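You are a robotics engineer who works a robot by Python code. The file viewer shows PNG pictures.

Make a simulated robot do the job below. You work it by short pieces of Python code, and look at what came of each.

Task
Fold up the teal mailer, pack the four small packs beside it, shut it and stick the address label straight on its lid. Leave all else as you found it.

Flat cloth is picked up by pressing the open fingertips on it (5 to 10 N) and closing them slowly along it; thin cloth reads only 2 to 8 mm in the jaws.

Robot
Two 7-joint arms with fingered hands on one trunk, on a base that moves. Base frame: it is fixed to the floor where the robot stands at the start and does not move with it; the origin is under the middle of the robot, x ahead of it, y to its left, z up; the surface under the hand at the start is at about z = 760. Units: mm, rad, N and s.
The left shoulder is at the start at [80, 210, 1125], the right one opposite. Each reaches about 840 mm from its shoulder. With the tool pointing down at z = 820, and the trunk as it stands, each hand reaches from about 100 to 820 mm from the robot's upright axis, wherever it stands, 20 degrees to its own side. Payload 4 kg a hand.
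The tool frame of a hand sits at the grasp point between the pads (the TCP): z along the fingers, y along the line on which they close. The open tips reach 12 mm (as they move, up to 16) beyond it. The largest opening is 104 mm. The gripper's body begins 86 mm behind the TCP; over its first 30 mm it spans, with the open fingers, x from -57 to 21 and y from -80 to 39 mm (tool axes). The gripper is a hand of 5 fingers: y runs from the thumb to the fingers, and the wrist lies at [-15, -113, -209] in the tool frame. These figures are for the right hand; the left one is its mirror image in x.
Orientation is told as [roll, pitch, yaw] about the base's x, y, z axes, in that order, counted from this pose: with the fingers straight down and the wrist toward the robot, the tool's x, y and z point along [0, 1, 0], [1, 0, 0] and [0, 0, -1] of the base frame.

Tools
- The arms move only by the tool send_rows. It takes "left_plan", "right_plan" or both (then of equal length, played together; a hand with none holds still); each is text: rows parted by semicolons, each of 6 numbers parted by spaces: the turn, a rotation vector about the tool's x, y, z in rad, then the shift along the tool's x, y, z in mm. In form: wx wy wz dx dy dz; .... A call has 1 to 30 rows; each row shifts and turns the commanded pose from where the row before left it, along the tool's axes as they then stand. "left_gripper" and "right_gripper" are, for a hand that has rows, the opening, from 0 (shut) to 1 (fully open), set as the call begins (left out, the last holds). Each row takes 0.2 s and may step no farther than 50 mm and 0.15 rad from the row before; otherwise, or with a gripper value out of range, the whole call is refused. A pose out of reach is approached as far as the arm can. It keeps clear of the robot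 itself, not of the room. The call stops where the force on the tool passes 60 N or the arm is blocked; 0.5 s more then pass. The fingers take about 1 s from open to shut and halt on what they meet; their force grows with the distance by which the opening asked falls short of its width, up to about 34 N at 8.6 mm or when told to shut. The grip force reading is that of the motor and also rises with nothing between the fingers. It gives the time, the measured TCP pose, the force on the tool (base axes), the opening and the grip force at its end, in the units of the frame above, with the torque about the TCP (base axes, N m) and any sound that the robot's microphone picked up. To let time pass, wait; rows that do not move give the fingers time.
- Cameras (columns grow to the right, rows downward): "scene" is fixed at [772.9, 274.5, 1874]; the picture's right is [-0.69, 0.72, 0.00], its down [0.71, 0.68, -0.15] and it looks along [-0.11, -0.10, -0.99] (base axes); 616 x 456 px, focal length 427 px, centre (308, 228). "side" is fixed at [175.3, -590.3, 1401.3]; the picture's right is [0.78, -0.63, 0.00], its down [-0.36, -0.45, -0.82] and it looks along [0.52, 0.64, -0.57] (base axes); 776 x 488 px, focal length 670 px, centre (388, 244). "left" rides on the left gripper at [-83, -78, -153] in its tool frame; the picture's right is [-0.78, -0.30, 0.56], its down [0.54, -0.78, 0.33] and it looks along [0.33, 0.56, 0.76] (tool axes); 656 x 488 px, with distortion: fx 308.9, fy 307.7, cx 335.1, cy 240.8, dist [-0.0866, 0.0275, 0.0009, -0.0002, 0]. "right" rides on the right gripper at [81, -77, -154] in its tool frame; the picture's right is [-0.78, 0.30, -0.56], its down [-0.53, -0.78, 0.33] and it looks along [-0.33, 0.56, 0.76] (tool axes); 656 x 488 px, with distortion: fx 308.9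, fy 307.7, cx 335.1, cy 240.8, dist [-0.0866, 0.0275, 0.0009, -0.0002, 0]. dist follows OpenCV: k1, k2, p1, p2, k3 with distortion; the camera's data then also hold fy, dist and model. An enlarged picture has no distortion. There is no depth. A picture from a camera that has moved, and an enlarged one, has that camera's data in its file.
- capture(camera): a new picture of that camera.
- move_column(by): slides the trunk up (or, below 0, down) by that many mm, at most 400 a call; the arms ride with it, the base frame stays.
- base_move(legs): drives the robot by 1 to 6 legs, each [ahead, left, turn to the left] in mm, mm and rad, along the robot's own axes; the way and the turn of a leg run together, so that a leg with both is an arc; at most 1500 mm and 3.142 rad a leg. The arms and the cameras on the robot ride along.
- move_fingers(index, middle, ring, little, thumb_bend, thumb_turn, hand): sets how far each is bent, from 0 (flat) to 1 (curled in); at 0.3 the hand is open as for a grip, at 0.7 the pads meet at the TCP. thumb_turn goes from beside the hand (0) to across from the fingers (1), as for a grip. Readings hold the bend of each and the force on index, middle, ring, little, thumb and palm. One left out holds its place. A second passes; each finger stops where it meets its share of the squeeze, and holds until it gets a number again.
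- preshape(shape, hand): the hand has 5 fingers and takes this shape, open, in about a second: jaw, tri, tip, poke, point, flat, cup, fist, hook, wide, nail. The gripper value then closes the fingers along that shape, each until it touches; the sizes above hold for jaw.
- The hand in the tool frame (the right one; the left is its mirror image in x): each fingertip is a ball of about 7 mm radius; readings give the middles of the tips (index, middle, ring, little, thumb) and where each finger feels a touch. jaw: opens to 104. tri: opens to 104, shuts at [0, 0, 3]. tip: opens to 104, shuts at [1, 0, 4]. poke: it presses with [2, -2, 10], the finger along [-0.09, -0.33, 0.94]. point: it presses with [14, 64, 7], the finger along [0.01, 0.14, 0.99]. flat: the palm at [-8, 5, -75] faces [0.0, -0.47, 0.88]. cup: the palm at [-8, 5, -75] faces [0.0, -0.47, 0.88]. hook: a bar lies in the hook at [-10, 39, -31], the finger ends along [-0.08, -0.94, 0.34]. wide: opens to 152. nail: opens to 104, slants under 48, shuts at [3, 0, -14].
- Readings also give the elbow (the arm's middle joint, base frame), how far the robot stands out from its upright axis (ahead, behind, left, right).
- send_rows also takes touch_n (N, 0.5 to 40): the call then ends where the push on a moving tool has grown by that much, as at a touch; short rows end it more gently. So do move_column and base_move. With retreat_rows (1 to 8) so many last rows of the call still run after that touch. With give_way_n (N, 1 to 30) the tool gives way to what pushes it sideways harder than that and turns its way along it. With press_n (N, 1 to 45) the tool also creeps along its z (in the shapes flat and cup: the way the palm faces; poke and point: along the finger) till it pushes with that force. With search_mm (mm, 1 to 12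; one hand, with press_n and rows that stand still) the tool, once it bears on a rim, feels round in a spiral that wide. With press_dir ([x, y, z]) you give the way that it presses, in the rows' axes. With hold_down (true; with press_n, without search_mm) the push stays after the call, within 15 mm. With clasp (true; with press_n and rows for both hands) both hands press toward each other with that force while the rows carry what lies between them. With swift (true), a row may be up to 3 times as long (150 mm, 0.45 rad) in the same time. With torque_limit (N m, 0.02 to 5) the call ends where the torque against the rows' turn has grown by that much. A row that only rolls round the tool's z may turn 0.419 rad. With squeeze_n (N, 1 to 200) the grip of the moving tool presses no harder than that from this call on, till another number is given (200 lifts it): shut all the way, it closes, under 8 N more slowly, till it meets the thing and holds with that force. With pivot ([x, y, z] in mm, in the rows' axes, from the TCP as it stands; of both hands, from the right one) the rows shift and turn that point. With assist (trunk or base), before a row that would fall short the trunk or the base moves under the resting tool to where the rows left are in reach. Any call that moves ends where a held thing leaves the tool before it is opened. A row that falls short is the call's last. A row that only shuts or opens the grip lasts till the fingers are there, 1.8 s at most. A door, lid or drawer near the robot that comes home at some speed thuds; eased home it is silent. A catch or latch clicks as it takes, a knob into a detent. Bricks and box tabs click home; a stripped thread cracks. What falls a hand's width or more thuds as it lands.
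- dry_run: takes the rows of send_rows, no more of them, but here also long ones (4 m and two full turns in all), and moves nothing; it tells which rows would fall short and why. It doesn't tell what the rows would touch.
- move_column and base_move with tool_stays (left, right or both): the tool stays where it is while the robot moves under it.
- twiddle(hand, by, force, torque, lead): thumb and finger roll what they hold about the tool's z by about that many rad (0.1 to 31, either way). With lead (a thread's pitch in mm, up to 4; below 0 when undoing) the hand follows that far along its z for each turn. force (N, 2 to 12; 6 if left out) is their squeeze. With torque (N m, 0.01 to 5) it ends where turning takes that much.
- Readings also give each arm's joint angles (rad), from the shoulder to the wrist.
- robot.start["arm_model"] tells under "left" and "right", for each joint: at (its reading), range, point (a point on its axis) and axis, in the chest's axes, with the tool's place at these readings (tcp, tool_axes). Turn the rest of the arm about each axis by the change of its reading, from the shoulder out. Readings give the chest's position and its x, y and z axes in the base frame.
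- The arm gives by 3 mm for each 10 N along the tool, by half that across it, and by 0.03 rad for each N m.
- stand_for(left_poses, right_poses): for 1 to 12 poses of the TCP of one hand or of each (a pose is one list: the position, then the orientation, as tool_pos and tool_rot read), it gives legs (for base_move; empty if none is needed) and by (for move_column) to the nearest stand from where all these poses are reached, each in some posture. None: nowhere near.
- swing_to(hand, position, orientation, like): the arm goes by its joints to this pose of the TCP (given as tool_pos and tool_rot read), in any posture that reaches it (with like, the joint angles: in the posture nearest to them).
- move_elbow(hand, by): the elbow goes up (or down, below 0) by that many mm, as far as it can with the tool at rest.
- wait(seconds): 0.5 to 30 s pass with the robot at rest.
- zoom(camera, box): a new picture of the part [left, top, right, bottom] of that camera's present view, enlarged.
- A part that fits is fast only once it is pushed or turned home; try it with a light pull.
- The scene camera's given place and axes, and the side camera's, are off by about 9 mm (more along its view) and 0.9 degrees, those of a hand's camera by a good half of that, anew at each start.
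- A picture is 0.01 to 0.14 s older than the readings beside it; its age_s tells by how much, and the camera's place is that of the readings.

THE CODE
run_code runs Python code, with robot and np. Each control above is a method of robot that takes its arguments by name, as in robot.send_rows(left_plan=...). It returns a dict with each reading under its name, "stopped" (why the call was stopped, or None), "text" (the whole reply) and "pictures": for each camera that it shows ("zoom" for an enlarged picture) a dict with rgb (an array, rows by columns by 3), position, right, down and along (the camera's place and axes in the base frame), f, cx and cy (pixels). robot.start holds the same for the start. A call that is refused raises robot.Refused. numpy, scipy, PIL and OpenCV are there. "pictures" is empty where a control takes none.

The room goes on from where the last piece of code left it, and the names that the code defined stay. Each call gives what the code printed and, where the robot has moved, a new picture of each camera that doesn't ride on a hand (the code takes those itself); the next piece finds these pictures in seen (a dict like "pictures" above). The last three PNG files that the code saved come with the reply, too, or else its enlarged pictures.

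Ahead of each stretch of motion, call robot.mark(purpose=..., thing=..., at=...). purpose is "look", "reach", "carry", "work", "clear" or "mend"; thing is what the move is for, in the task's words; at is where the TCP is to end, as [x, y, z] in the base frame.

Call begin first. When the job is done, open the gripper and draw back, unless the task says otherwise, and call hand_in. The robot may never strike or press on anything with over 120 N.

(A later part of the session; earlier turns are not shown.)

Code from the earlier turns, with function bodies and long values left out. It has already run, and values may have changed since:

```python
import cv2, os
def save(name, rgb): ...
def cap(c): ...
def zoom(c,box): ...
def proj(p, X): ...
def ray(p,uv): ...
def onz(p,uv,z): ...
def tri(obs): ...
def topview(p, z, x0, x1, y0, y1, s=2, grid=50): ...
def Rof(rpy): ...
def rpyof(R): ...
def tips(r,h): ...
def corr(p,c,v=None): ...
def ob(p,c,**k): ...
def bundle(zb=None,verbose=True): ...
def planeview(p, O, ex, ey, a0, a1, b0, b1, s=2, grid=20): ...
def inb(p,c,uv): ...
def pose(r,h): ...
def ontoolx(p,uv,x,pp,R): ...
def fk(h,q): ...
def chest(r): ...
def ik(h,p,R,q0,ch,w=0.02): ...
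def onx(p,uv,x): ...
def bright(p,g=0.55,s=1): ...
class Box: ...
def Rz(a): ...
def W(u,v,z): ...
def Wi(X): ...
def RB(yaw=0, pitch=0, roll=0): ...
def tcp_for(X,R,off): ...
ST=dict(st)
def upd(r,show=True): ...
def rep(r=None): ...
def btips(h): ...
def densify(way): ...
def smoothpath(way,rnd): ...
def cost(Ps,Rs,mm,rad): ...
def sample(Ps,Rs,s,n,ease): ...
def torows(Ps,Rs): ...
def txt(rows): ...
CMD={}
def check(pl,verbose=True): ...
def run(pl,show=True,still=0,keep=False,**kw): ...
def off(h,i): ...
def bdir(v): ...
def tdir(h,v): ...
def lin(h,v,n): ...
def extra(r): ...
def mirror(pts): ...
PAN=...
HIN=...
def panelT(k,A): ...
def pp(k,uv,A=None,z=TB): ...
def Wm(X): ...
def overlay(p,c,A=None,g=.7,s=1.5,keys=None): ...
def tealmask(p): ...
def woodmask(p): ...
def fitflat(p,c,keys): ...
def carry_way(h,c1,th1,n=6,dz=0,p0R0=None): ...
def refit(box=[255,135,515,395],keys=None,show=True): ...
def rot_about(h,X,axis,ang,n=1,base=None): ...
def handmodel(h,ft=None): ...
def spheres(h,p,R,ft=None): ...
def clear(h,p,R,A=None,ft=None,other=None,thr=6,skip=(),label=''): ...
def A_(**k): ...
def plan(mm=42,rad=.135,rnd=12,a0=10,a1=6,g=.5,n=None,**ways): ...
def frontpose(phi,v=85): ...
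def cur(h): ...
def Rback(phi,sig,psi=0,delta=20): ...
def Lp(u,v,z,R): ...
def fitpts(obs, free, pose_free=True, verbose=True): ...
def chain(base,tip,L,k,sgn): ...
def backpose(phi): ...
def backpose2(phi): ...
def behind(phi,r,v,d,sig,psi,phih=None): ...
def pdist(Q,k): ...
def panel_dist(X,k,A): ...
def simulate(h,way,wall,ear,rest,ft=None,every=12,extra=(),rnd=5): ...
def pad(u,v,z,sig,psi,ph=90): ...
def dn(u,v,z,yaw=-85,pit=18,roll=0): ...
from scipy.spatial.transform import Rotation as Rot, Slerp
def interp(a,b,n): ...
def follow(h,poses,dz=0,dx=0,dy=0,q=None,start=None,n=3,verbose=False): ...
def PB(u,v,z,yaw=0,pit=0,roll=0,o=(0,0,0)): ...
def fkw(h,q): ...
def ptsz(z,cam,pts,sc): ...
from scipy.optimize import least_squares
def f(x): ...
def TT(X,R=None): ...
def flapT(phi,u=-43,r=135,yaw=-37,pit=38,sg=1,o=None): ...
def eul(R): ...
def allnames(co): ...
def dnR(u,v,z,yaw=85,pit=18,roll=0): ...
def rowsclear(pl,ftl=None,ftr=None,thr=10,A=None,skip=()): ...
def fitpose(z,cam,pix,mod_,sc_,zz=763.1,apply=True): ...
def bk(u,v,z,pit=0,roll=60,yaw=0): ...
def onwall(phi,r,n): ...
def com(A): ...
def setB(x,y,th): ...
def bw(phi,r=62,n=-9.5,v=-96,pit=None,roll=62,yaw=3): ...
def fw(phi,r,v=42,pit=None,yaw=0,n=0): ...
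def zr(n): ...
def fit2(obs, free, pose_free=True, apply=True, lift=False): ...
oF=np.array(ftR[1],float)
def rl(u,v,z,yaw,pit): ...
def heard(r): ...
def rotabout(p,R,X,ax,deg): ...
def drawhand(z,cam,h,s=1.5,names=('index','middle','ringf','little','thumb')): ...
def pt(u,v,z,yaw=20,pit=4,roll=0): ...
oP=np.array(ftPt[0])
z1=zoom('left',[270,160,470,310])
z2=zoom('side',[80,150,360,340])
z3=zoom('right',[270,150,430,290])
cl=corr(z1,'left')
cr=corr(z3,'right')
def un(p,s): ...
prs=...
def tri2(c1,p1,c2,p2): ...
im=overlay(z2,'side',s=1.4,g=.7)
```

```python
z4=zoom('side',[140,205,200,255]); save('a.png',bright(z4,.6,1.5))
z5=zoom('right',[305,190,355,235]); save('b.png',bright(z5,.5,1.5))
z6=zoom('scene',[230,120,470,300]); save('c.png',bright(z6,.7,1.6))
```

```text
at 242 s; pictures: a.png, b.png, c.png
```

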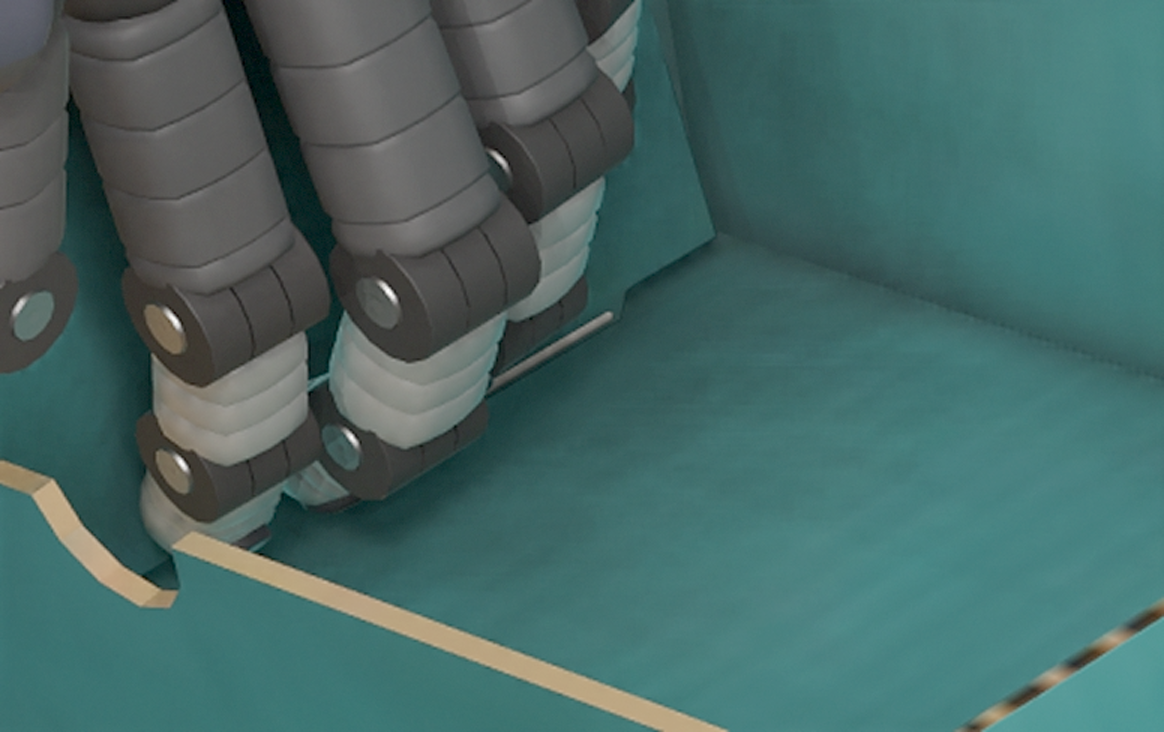

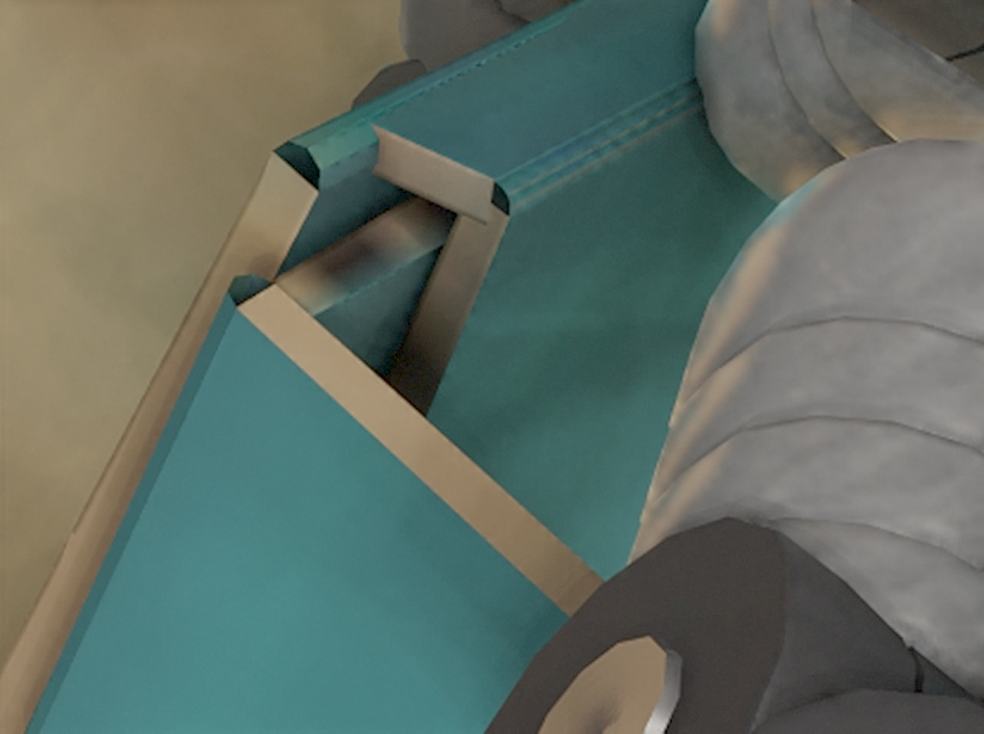

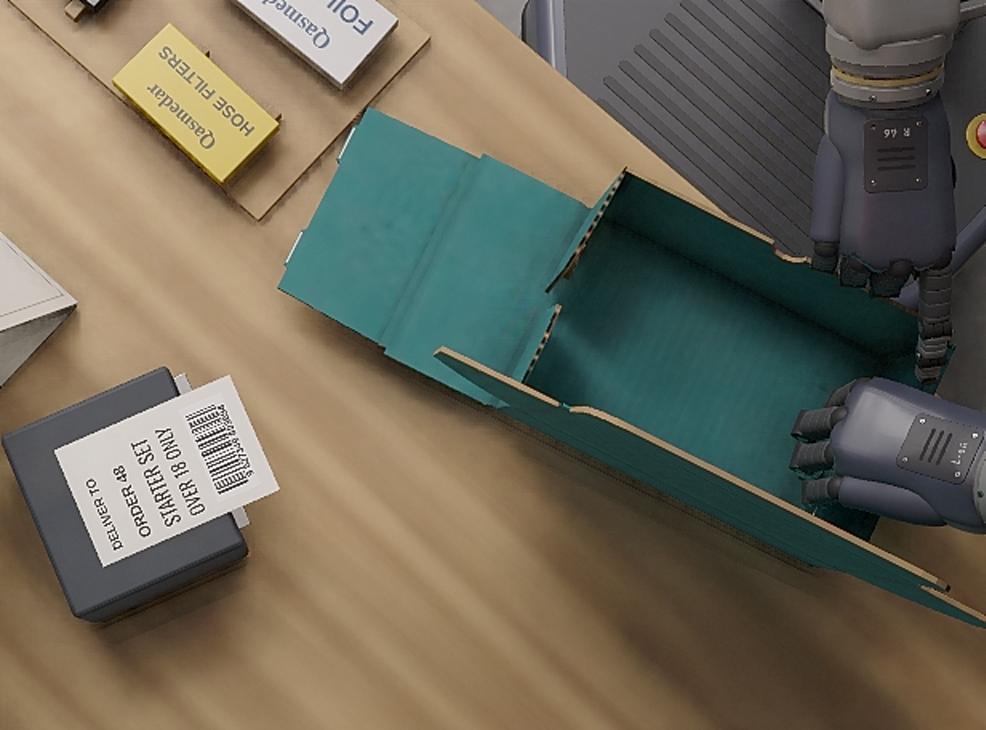

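```python
robot.mark(purpose='work',thing='left inner wall of the teal mailer (press it out against the ears)',at=[float(x) for x in ST['left_tool_pos']])
r=robot.send_rows(left_plan=zr(8),left_gripper=0.0,squeeze_n=30); CMD.clear(); upd(r); heard(r)
print(btips('left'),btips('right')[0]); print(ST['left_touch'],ST['left_fingertips'],ST['left_finger forces'],ST['right_ft_force'])
z4=zoom('side',[140,205,200,255]); save('a.png',bright(z4,.6,1.2))
z3=zoom('right',[270,150,430,290]); save('b.png',bright(z3,.55,1.2))
```

```text
t 244.0 stopped: None
  * left_mean force [0.17, 2.2, 3.78]
  * left_touch [[-0.9, 7.1, 2.9], [10.2, 7.3, 3.6], [27.8, 6.5, 1.2], [43.2, 3.8, -12.2], [2.1, -7.4, 1.9]]
  * right_mean force [-2.56, -3.28, 25.76]
  * right_touch [[15.2, 68.7, 4.8], None, None, None, None]
  * left joints allow a turn about the tool's z of [1.745, -4.363]
  left tcp [429.9 399.5 776.7] box [ -7.9 110.7  16.2] rpy [ -0.3  -0.1 -72.9] F(box) [-0.   2.8  4.2] w 9.9 ff [16.8, 6.9, 4.0, 0.5, 28.9, 0.0] 
      q [-0.02  0.19  0.54  1.24  0.53 -1.56 -1.82] elbow [149.8, 371.7, 1016.9]
  right tcp [355.4 335.1 826.3] box [-98.5  72.3  65.8] rpy [  9.1 -12.9  42.5] F(box) [-1.6 -3.1 25.1] w 0.0 ff [26.0, 0.0, 0.0, 0.1, 0.1, 0.0] 
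      q [-1.15  0.02  0.2   1.45 -0.07 -0.58  0.29] elbow [98.5, -51.3, 1011.5]
[[ -9.2  99.8  13.1]
 [  3.3  99.4  14.2]
 [ 20.1  99.2  15.4]
 [ 35.4 100.2  29.1]
 [ -5.5 122.8  14.9]] [-49.  109.7  82.3]
[[-0.9, 7.1, 2.9], [10.2, 7.3, 3.6], [27.8, 6.5, 1.2], [43.2, 3.8, -12.2], [2.1, -7.4, 1.9]] [[-1.2, 10.9, 3.2], [11.3, 11.1, 2.0], [28.1, 11.1, 0.7], [43.3, 9.9, -13.1], [2.2, -12.1, 1.3]] [16.8, 6.9, 4.0, 0.5, 28.9, 0.0] [-0.6, -3.5, 25.1]
at 244 s; pictures: scene, side, a.png, b.png
```

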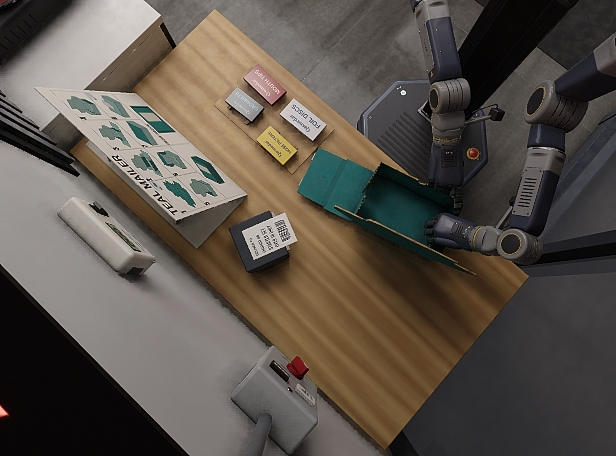

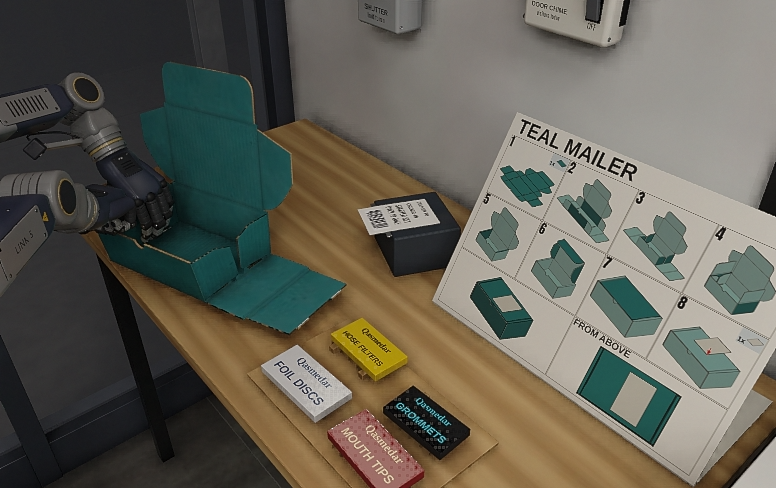

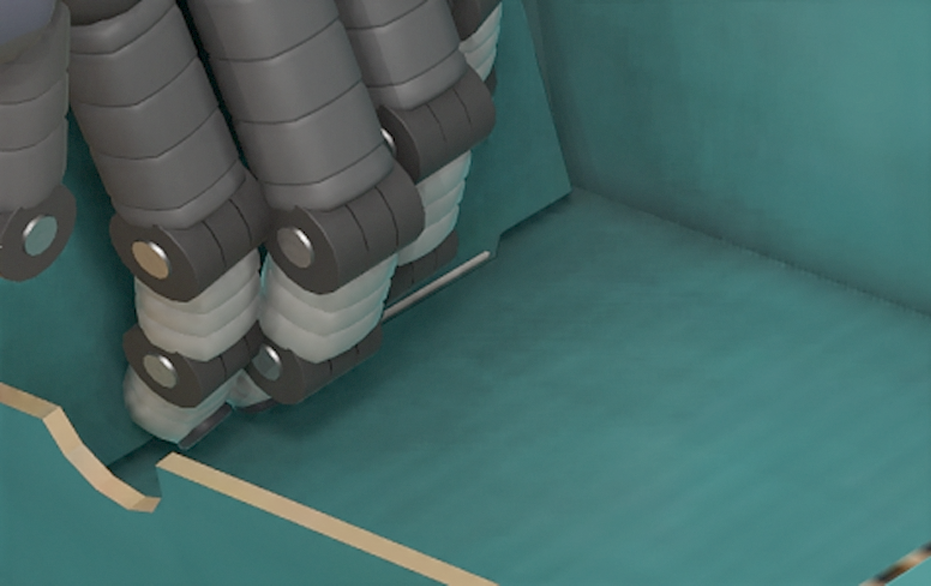

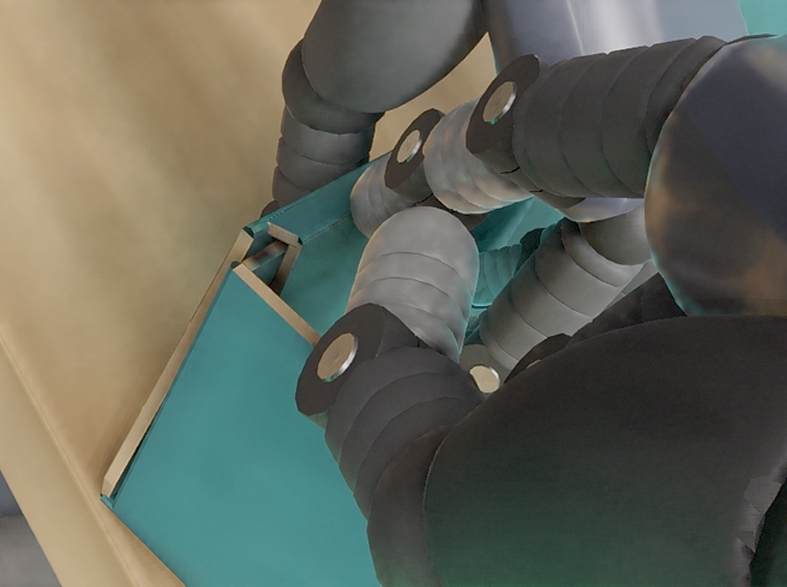

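```python
z7=zoom('side',[280,305,330,340]); save('a.png',bright(z7,.6,1.3))
z8=zoom('side',[195,235,275,305]); save('b.png',bright(z8,.6,1.5))
z9=zoom('left',[190,90,300,175]); save('c.png',bright(z9,.5,1.5))
```

```text
at 244 s; pictures: a.png, b.png, c.png
```

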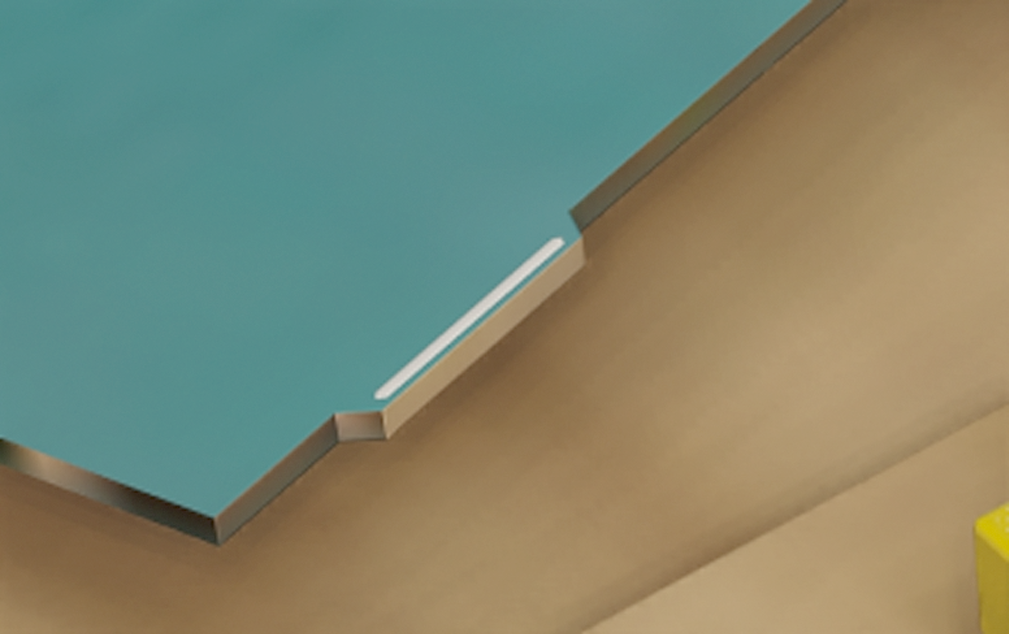

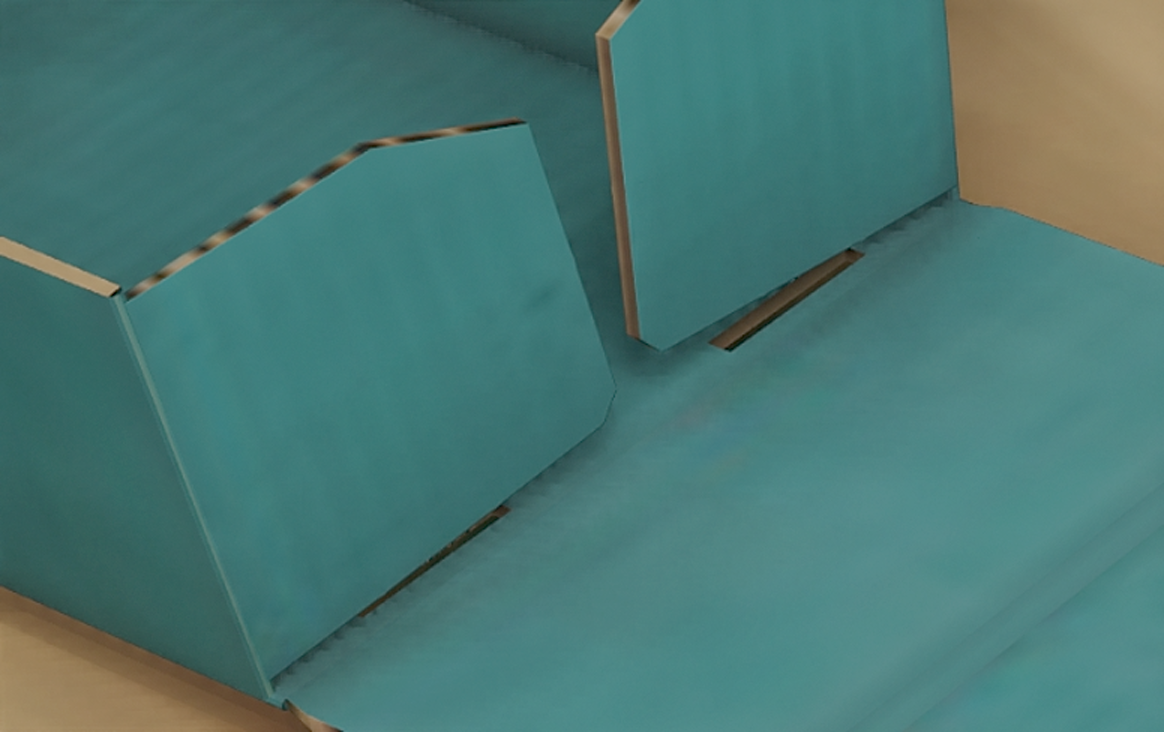

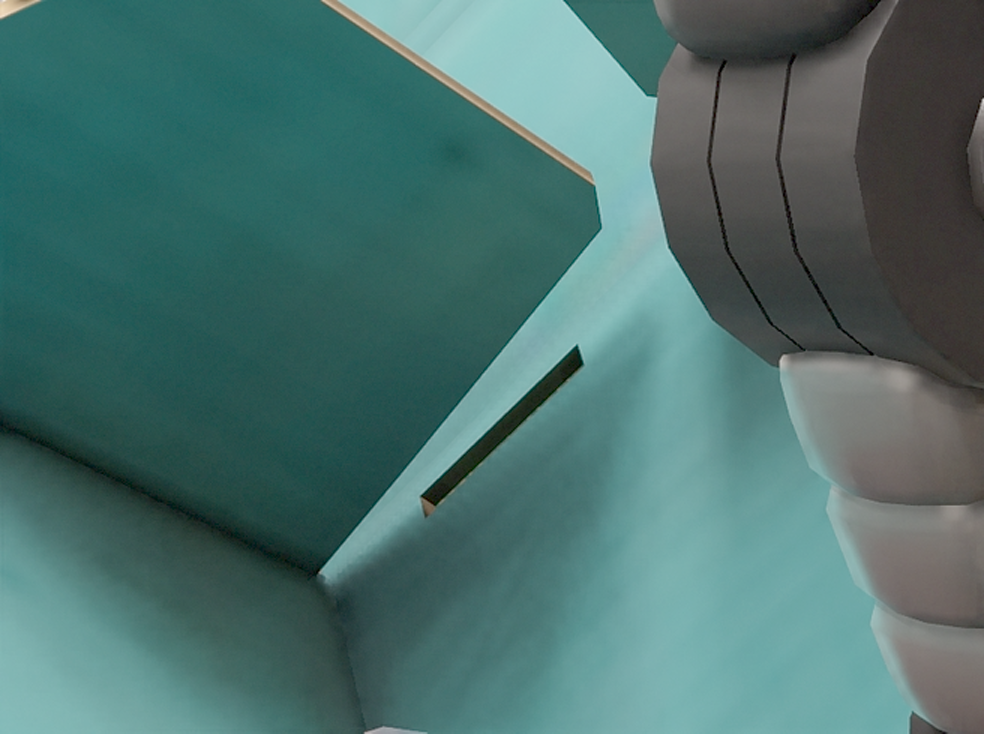

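```python
acc=[]
for i in range(6):
    z=zoom('side',[160,214,184,232]); acc.append(z['rgb'].astype(float))
m=np.mean(acc,0); lo,hi=np.percentile(m,1),np.percentile(m,99.5)
im=np.clip((m-lo)/(hi-lo),0,1)**.7*255; save('a.png',cv2.resize(im,None,fx=1.4,fy=1.4,interpolation=cv2.INTER_CUBIC))
print(z['rgb'].shape)
z10=zoom('left',[330,180,440,262]); save('b.png',bright(z10,.45,1.5))
pl_=cap('left'); z11=zoom('left',[230,260,400,390]); save('c.png',bright(z11,.4,1.5))
```

```text
(488, 776, 3)
at 244 s; pictures: a.png, b.png, c.png
```

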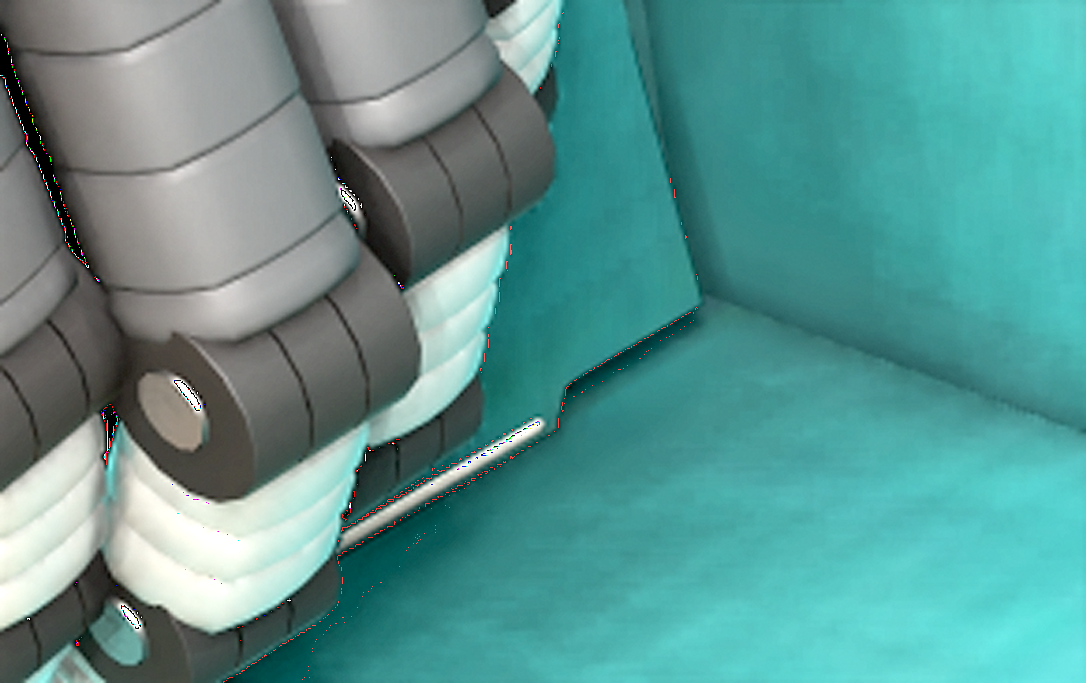

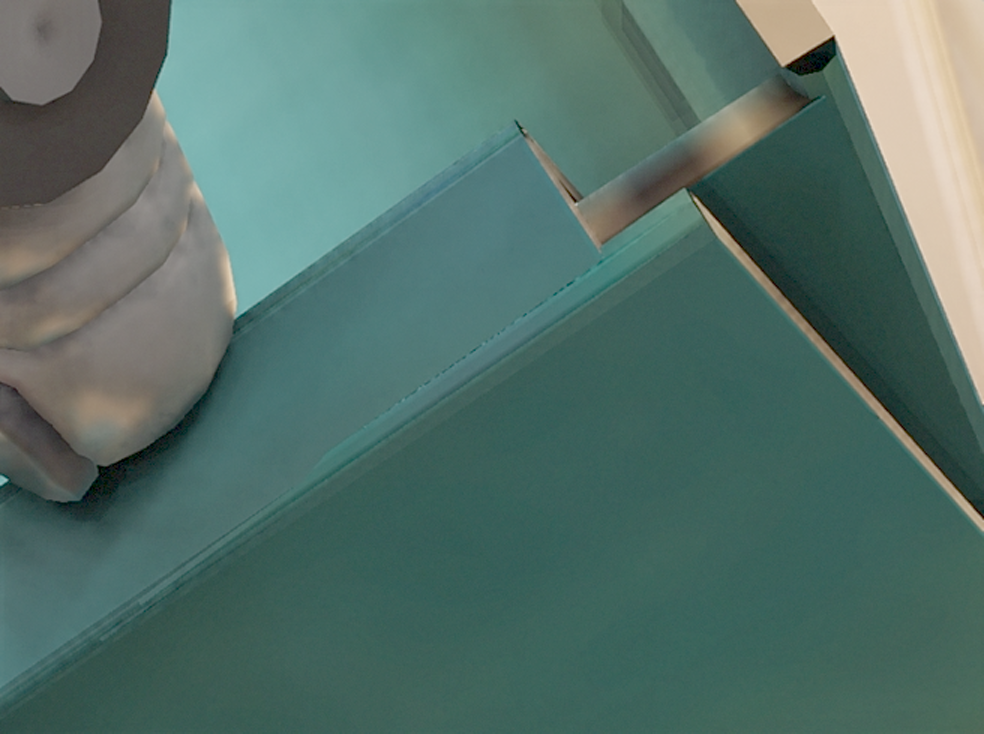

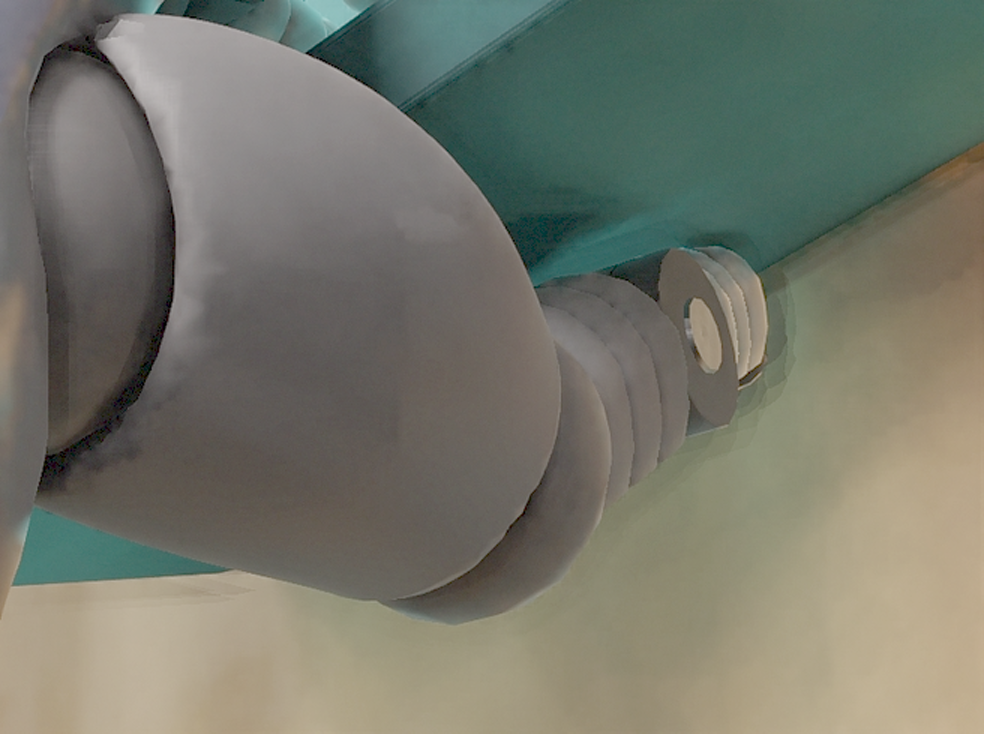

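```python
zA=zoom('side',[195,235,275,305]); zB=zoom('side',[140,205,200,255]); zC=zoom('side',[95,215,155,275]); zD=zoom('side',[255,255,355,340])
save('a.png',bright(zB,.6,1.5)); save('b.png',bright(zC,.6,1.5)); save('c.png',bright(zD,.6,1.5))
```

```text
at 244 s; pictures: a.png, b.png, c.png
```

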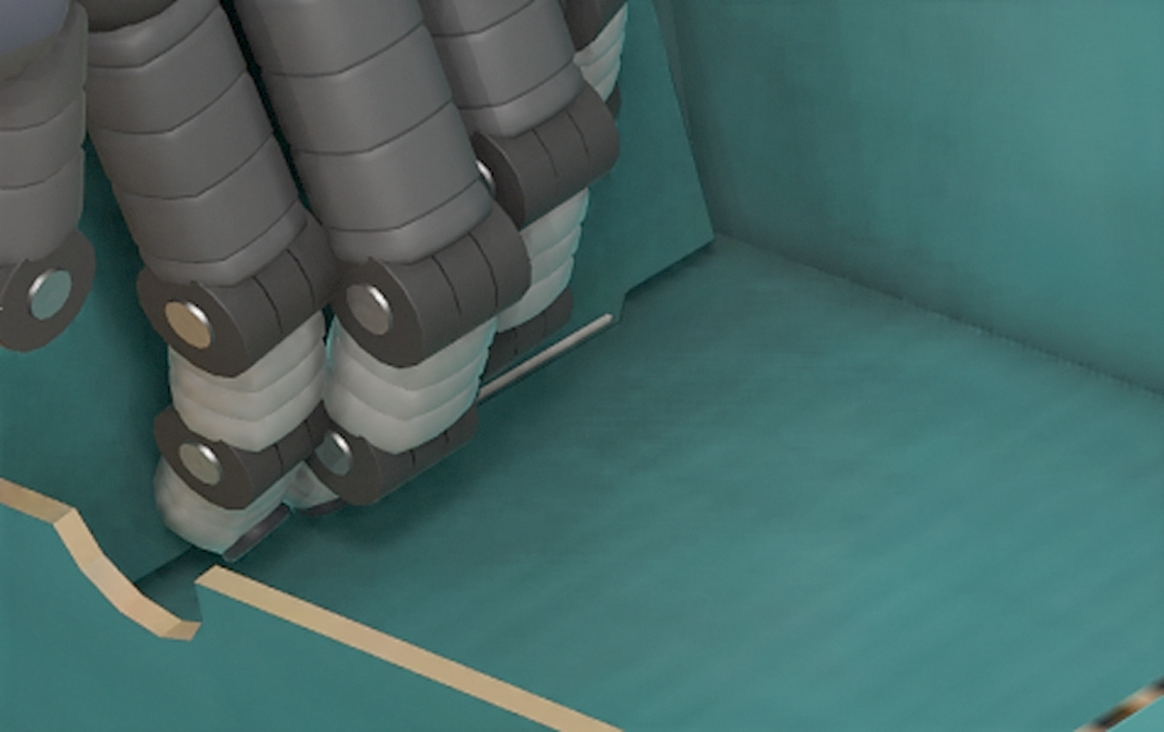

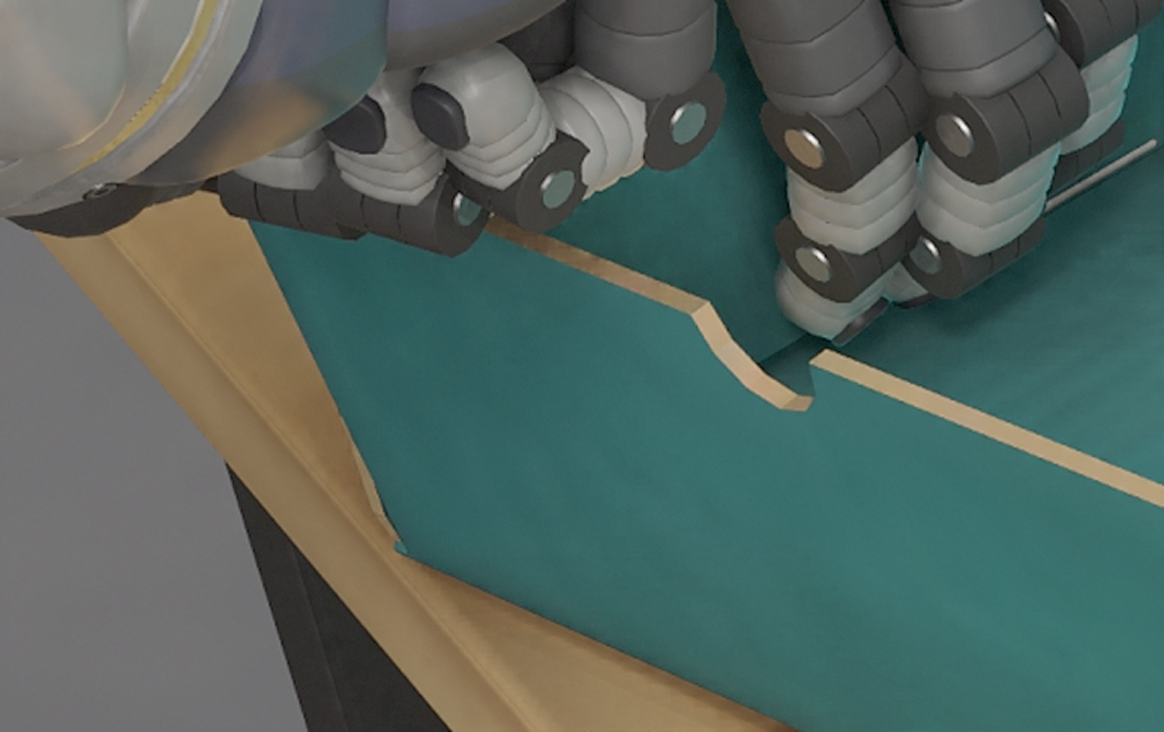

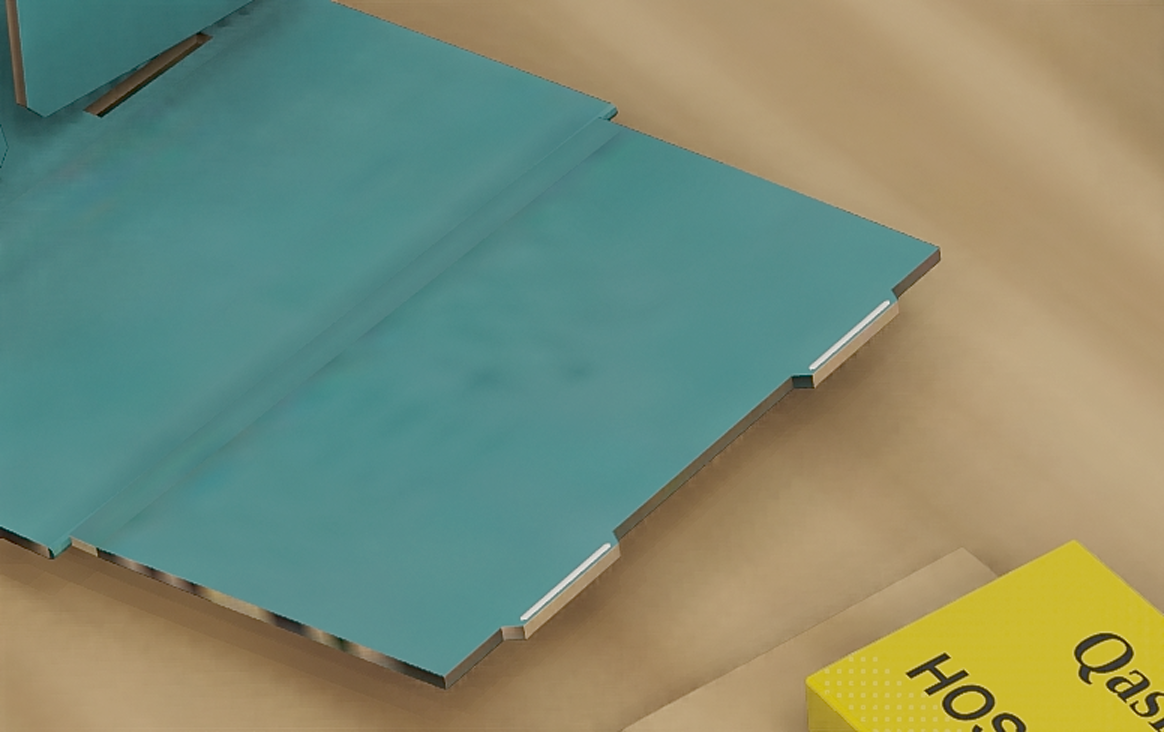

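```python
cA,cB,cC,cD=[corr(z,'side') for z in (zA,zB,zC,zD)]
def TW(x,X,flap=False):
    X=np.atleast_2d(np.array(X,float)).copy()
    if flap:
        h=np.array([0,-112.5,1.35]); X=(X-h)@Rot.from_euler('x',-x[4],degrees=True).as_matrix().T+h
    h=np.array([0,112.5,0]); X=(X-h)@Rot.from_euler('x',-x[3],degrees=True).as_matrix().T+h
    return np.array([x[0],x[1],760.45])+X@Rz(np.radians(x[2])).T
ob=[(cA,(288,703),(-73,-112.5,2.7),0),(cA,(958,198),(73,-112,2.7),0),(cC,(400,550),(-72.5,111,1.0),0),
    (cD,(444,674),(-65.4,-268,2.7),1),(cD,(940,247),(65.4,-268,2.7),1),(cD,(613,104),(73,-188,2.7),1),(cD,(48,548),(-73,-188,2.7),1)]
lines=[(cB,(720,234)),(cB,(1164,396))]  # floor/back wall crease
def res_(x):
    o=[]
    for c_,p,X,f in ob:
        o+=list((proj(c_,TW(x,X,f)[0])-np.array(un(p,1.5)))*1150/c_['f'])
    for c_,p in lines:
        a=proj(c_,TW(x,(70.2,110,2.7))[0]); b=proj(c_,TW(x,(70.2,0,2.7))[0]); d=(b-a)/np.linalg.norm(b-a); q=np.array(un(p,1.5))-a
        o.append((q[0]*d[1]-q[1]*d[0])*1150/c_['f'])
    return np.array(o)
s_=least_squares(res_,[471,297,18,3,0]); xs=s_.x; print(xs.round(2),res_(xs).round(1))
def back(c_,p,plane,flap=False):
    # plane: axis index,value in box coords
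    o=TW(xs,(0,0,0),flap)[0]; M=(TW(xs,np.eye(3),flap)-o).T
    a=M.T@(c_['position']-o); d=M.T@ray(c_,un(p,1.5)); t=(plane[1]-a[plane[0]])/d[plane[0]]; return (a+t*d).round(1)
for p in [(710,343),(728,351),(864,255),(848,248),(509,512),(360,617)]: print('slot',back(cA,p,(2,2.7)))
for p in [(502,627),(523,626),(619,543),(613,532),(792,376),(812,375),(898,302),(891,290)]: print('tab',back(cD,p,(2,2.7),True))
print('thick',back(cD,(444,674),(1,-268),True),back(cD,(446,687),(1,-268),True))
for p in [(713,238),(624,295),(619,320),(611,317)]: print('left',back(cB,p,(2,2.7)),back(cB,p,(1,103)),back(cB,p,(1,105)))
print(back(cB,(713,238),(0,65.4)),back(cB,(624,295),(0,51)))
```

```text
[471.45 299.3   18.13   2.77   1.16] [-1.6  0.1  1.6  0.5  0.1 -0.1  1.1 -0.1 -0.7  0.5 -0.8 -0.2  0.4 -0.8 -0.1  0.3]
slot [  24.  -103.8    2.7]
slot [  23.8 -107.7    2.7]
slot [  53.6 -108.1    2.7]
slot [  53.8 -104.6    2.7]
slot [ -23.  -108.2    2.7]
slot [ -52.5 -107.7    2.7]
tab [ -52.3 -267.9    2.7]
tab [ -50.4 -270.7    2.7]
tab [ -26.1 -270.8    2.7]
tab [ -24.3 -268.1    2.7]
tab [  23.8 -268.1    2.7]
tab [  25.7 -270.9    2.7]
tab [  49.7 -271.3    2.7]
tab [  51.9 -268.1    2.7]
thick [ -66.6 -268.     3.5] [ -66.6 -268.     0.8]
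left [ 69.  103.9   2.7] [ 68.3 103.    3.3] [ 69.8 105.    2. ]
left [ 54.2 103.1   2.7] [ 54.2 103.    2.8] [ 55.6 105.    1.4]
left [49.9 99.1  2.7] [ 52.6 103.    0.1] [ 54.  105.   -1.3]
left [ 49.9 100.5   2.7] [ 51.7 103.    1. ] [ 53.1 105.   -0.4]
[65.4 98.9  6.1] [51.  98.4  5.9]
at 244 s; pictures: none, as the robot has not moved
```

```python
setB(471.45,299.3,18.1)
p0,R0=cur('right'); print(Wi(p0+R0@oP).round(1),eul(R0))
tgt=pt(-47,103,96,25,8,8)
pl=plan(right=[tgt],mm=10,a0=6,a1=6); n=len(pl['right'][0])-1
rowsclear(pl,thr=3,skip=('sL','iL','oL','efL'))
robot.mark(purpose='work',thing='left inner wall of the teal mailer (top let go, pressed out against the ears)',at=[float(x) for x in tgt[0]])
rr=torows(*pl['right'])+[np.zeros(6)]*5
r=robot.send_rows(right_plan=txt(rr),left_plan=zr(len(rr)),left_gripper=0.0,squeeze_n=200); CMD.clear(); upd(r); heard(r)
print(btips('left'),btips('right')[0]); print(ST['left_touch'],ST['left_fingertips'])
zB=zoom('side',[140,205,200,255]); save('a.png',bright(zB,.6,1.5))
```

```text
[-46.  111.2  73.1] [25. 10.  8.]
0 r [-98.  71.  58.] hands 15 (index-palm) {}
1 r [-99.  69.  64.] hands 14 (index-palm) {}
2 r [-99.  67.  71.] hands 12 (index-palm) {}
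3 r [-99.  65.  78.] hands 12 (index-palm) {}
4 r [-100.   63.   84.] hands 12 (index-palm) {}
t 246.3 stopped: None
  * left_mean force [0.12, 1.55, 3.74]
  * left_touch [[-5.2, 7.0, 2.7], [11.9, 5.8, 2.9], [26.8, 3.6, 0.7], [42.1, 2.9, -12.3], [-0.1, -6.0, 0.6]]
  * right_mean force [0.17, -1.93, -0.42]
  * right_touch [[18.1, 69.1, 4.5], None, None, None, None]
  * left joints allow a turn about the tool's z of [1.745, -1.745]
  * right joints allow a turn about the tool's z of [1.396, -3.142]
  left tcp [431.6 399.3 776.6] box [ -6.8 107.4  16.1] rpy [ -0.5  -0.1 -72.5] F(box) [-0.   2.1  3.7] w 8.7 ff [16.1, 6.2, 4.3, 0.4, 29.4, 0.0] 
      q [-0.02  0.19  0.54  1.24  0.53 -1.56 -1.82] elbow [149.8, 371.7, 1016.9]
  right tcp [353.9 320.3 831.7] box [-105.2   56.5   71.2] rpy [ 7.2 -5.7 43. ] F(box) [-1.6 -2.3 -1. ] w 96.0 ff [2.5, 0.0, 0.0, 0.0, 0.1, 0.0] 
      q [-1.13  0.05  0.21  1.5  -0.04 -0.79  0.23] elbow [102.6, -40.6, 1013.2]
[[-11.1  97.2  13. ]
 [  4.   97.3  13.6]
 [ 20.2  98.   16.2]
 [ 34.9  97.8  28.8]
 [ -6.2 116.5  14.7]] [-53.2  94.6  80. ]
[[-5.2, 7.0, 2.7], [11.9, 5.8, 2.9], [26.8, 3.6, 0.7], [42.1, 2.9, -12.3], [-0.1, -6.0, 0.6]] [[-4.1, 10.3, 3.2], [10.9, 10.0, 2.5], [27.1, 9.1, -0.3], [41.7, 9.2, -13.0], [0.5, -9.1, 1.4]]
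at 246 s; pictures: scene, side, a.png
```

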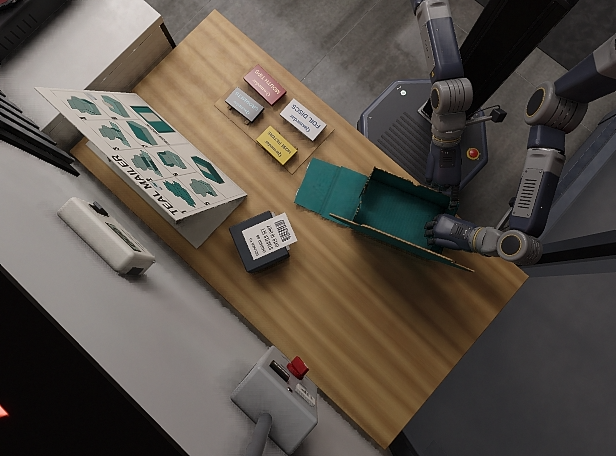

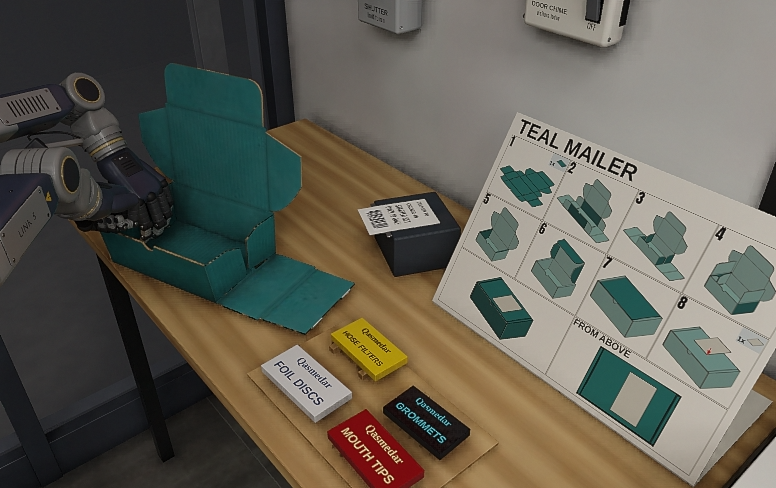

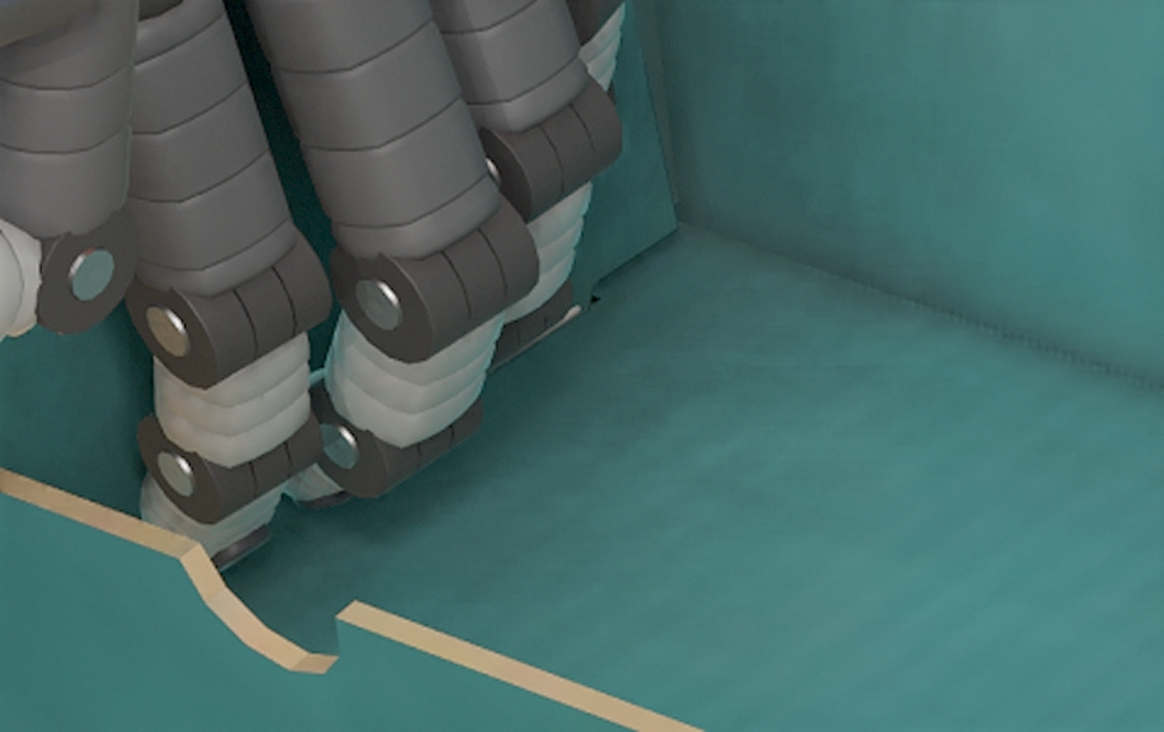

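```python
def avgz(c,box,n=5):
    zs=[zoom(c,box) for i in range(n)]; z=dict(zs[0]); z['rgb']=np.mean([q['rgb'].astype(float) for q in zs],0); return z
def contrast(z,s=1.4,g=.7):
    m=z['rgb'].astype(float); lo,hi=np.percentile(m,.2),np.percentile(m,99.8)
    return np.clip(cv2.resize(np.clip((m-lo)/(hi-lo),0,1)**g*255,None,fx=s,fy=s,interpolation=cv2.INTER_LINEAR),0,255)
zE=avgz('side',[160,214,184,232]); save('a.png',contrast(zE))
z1=zoom('left',[270,160,470,310]); save('b.png',bright(z1,.55,1.5))
z3=zoom('right',[250,130,410,270]); save('c.png',bright(z3,.55,1.5))
```

```text
at 246 s; pictures: a.png, b.png, c.png
```

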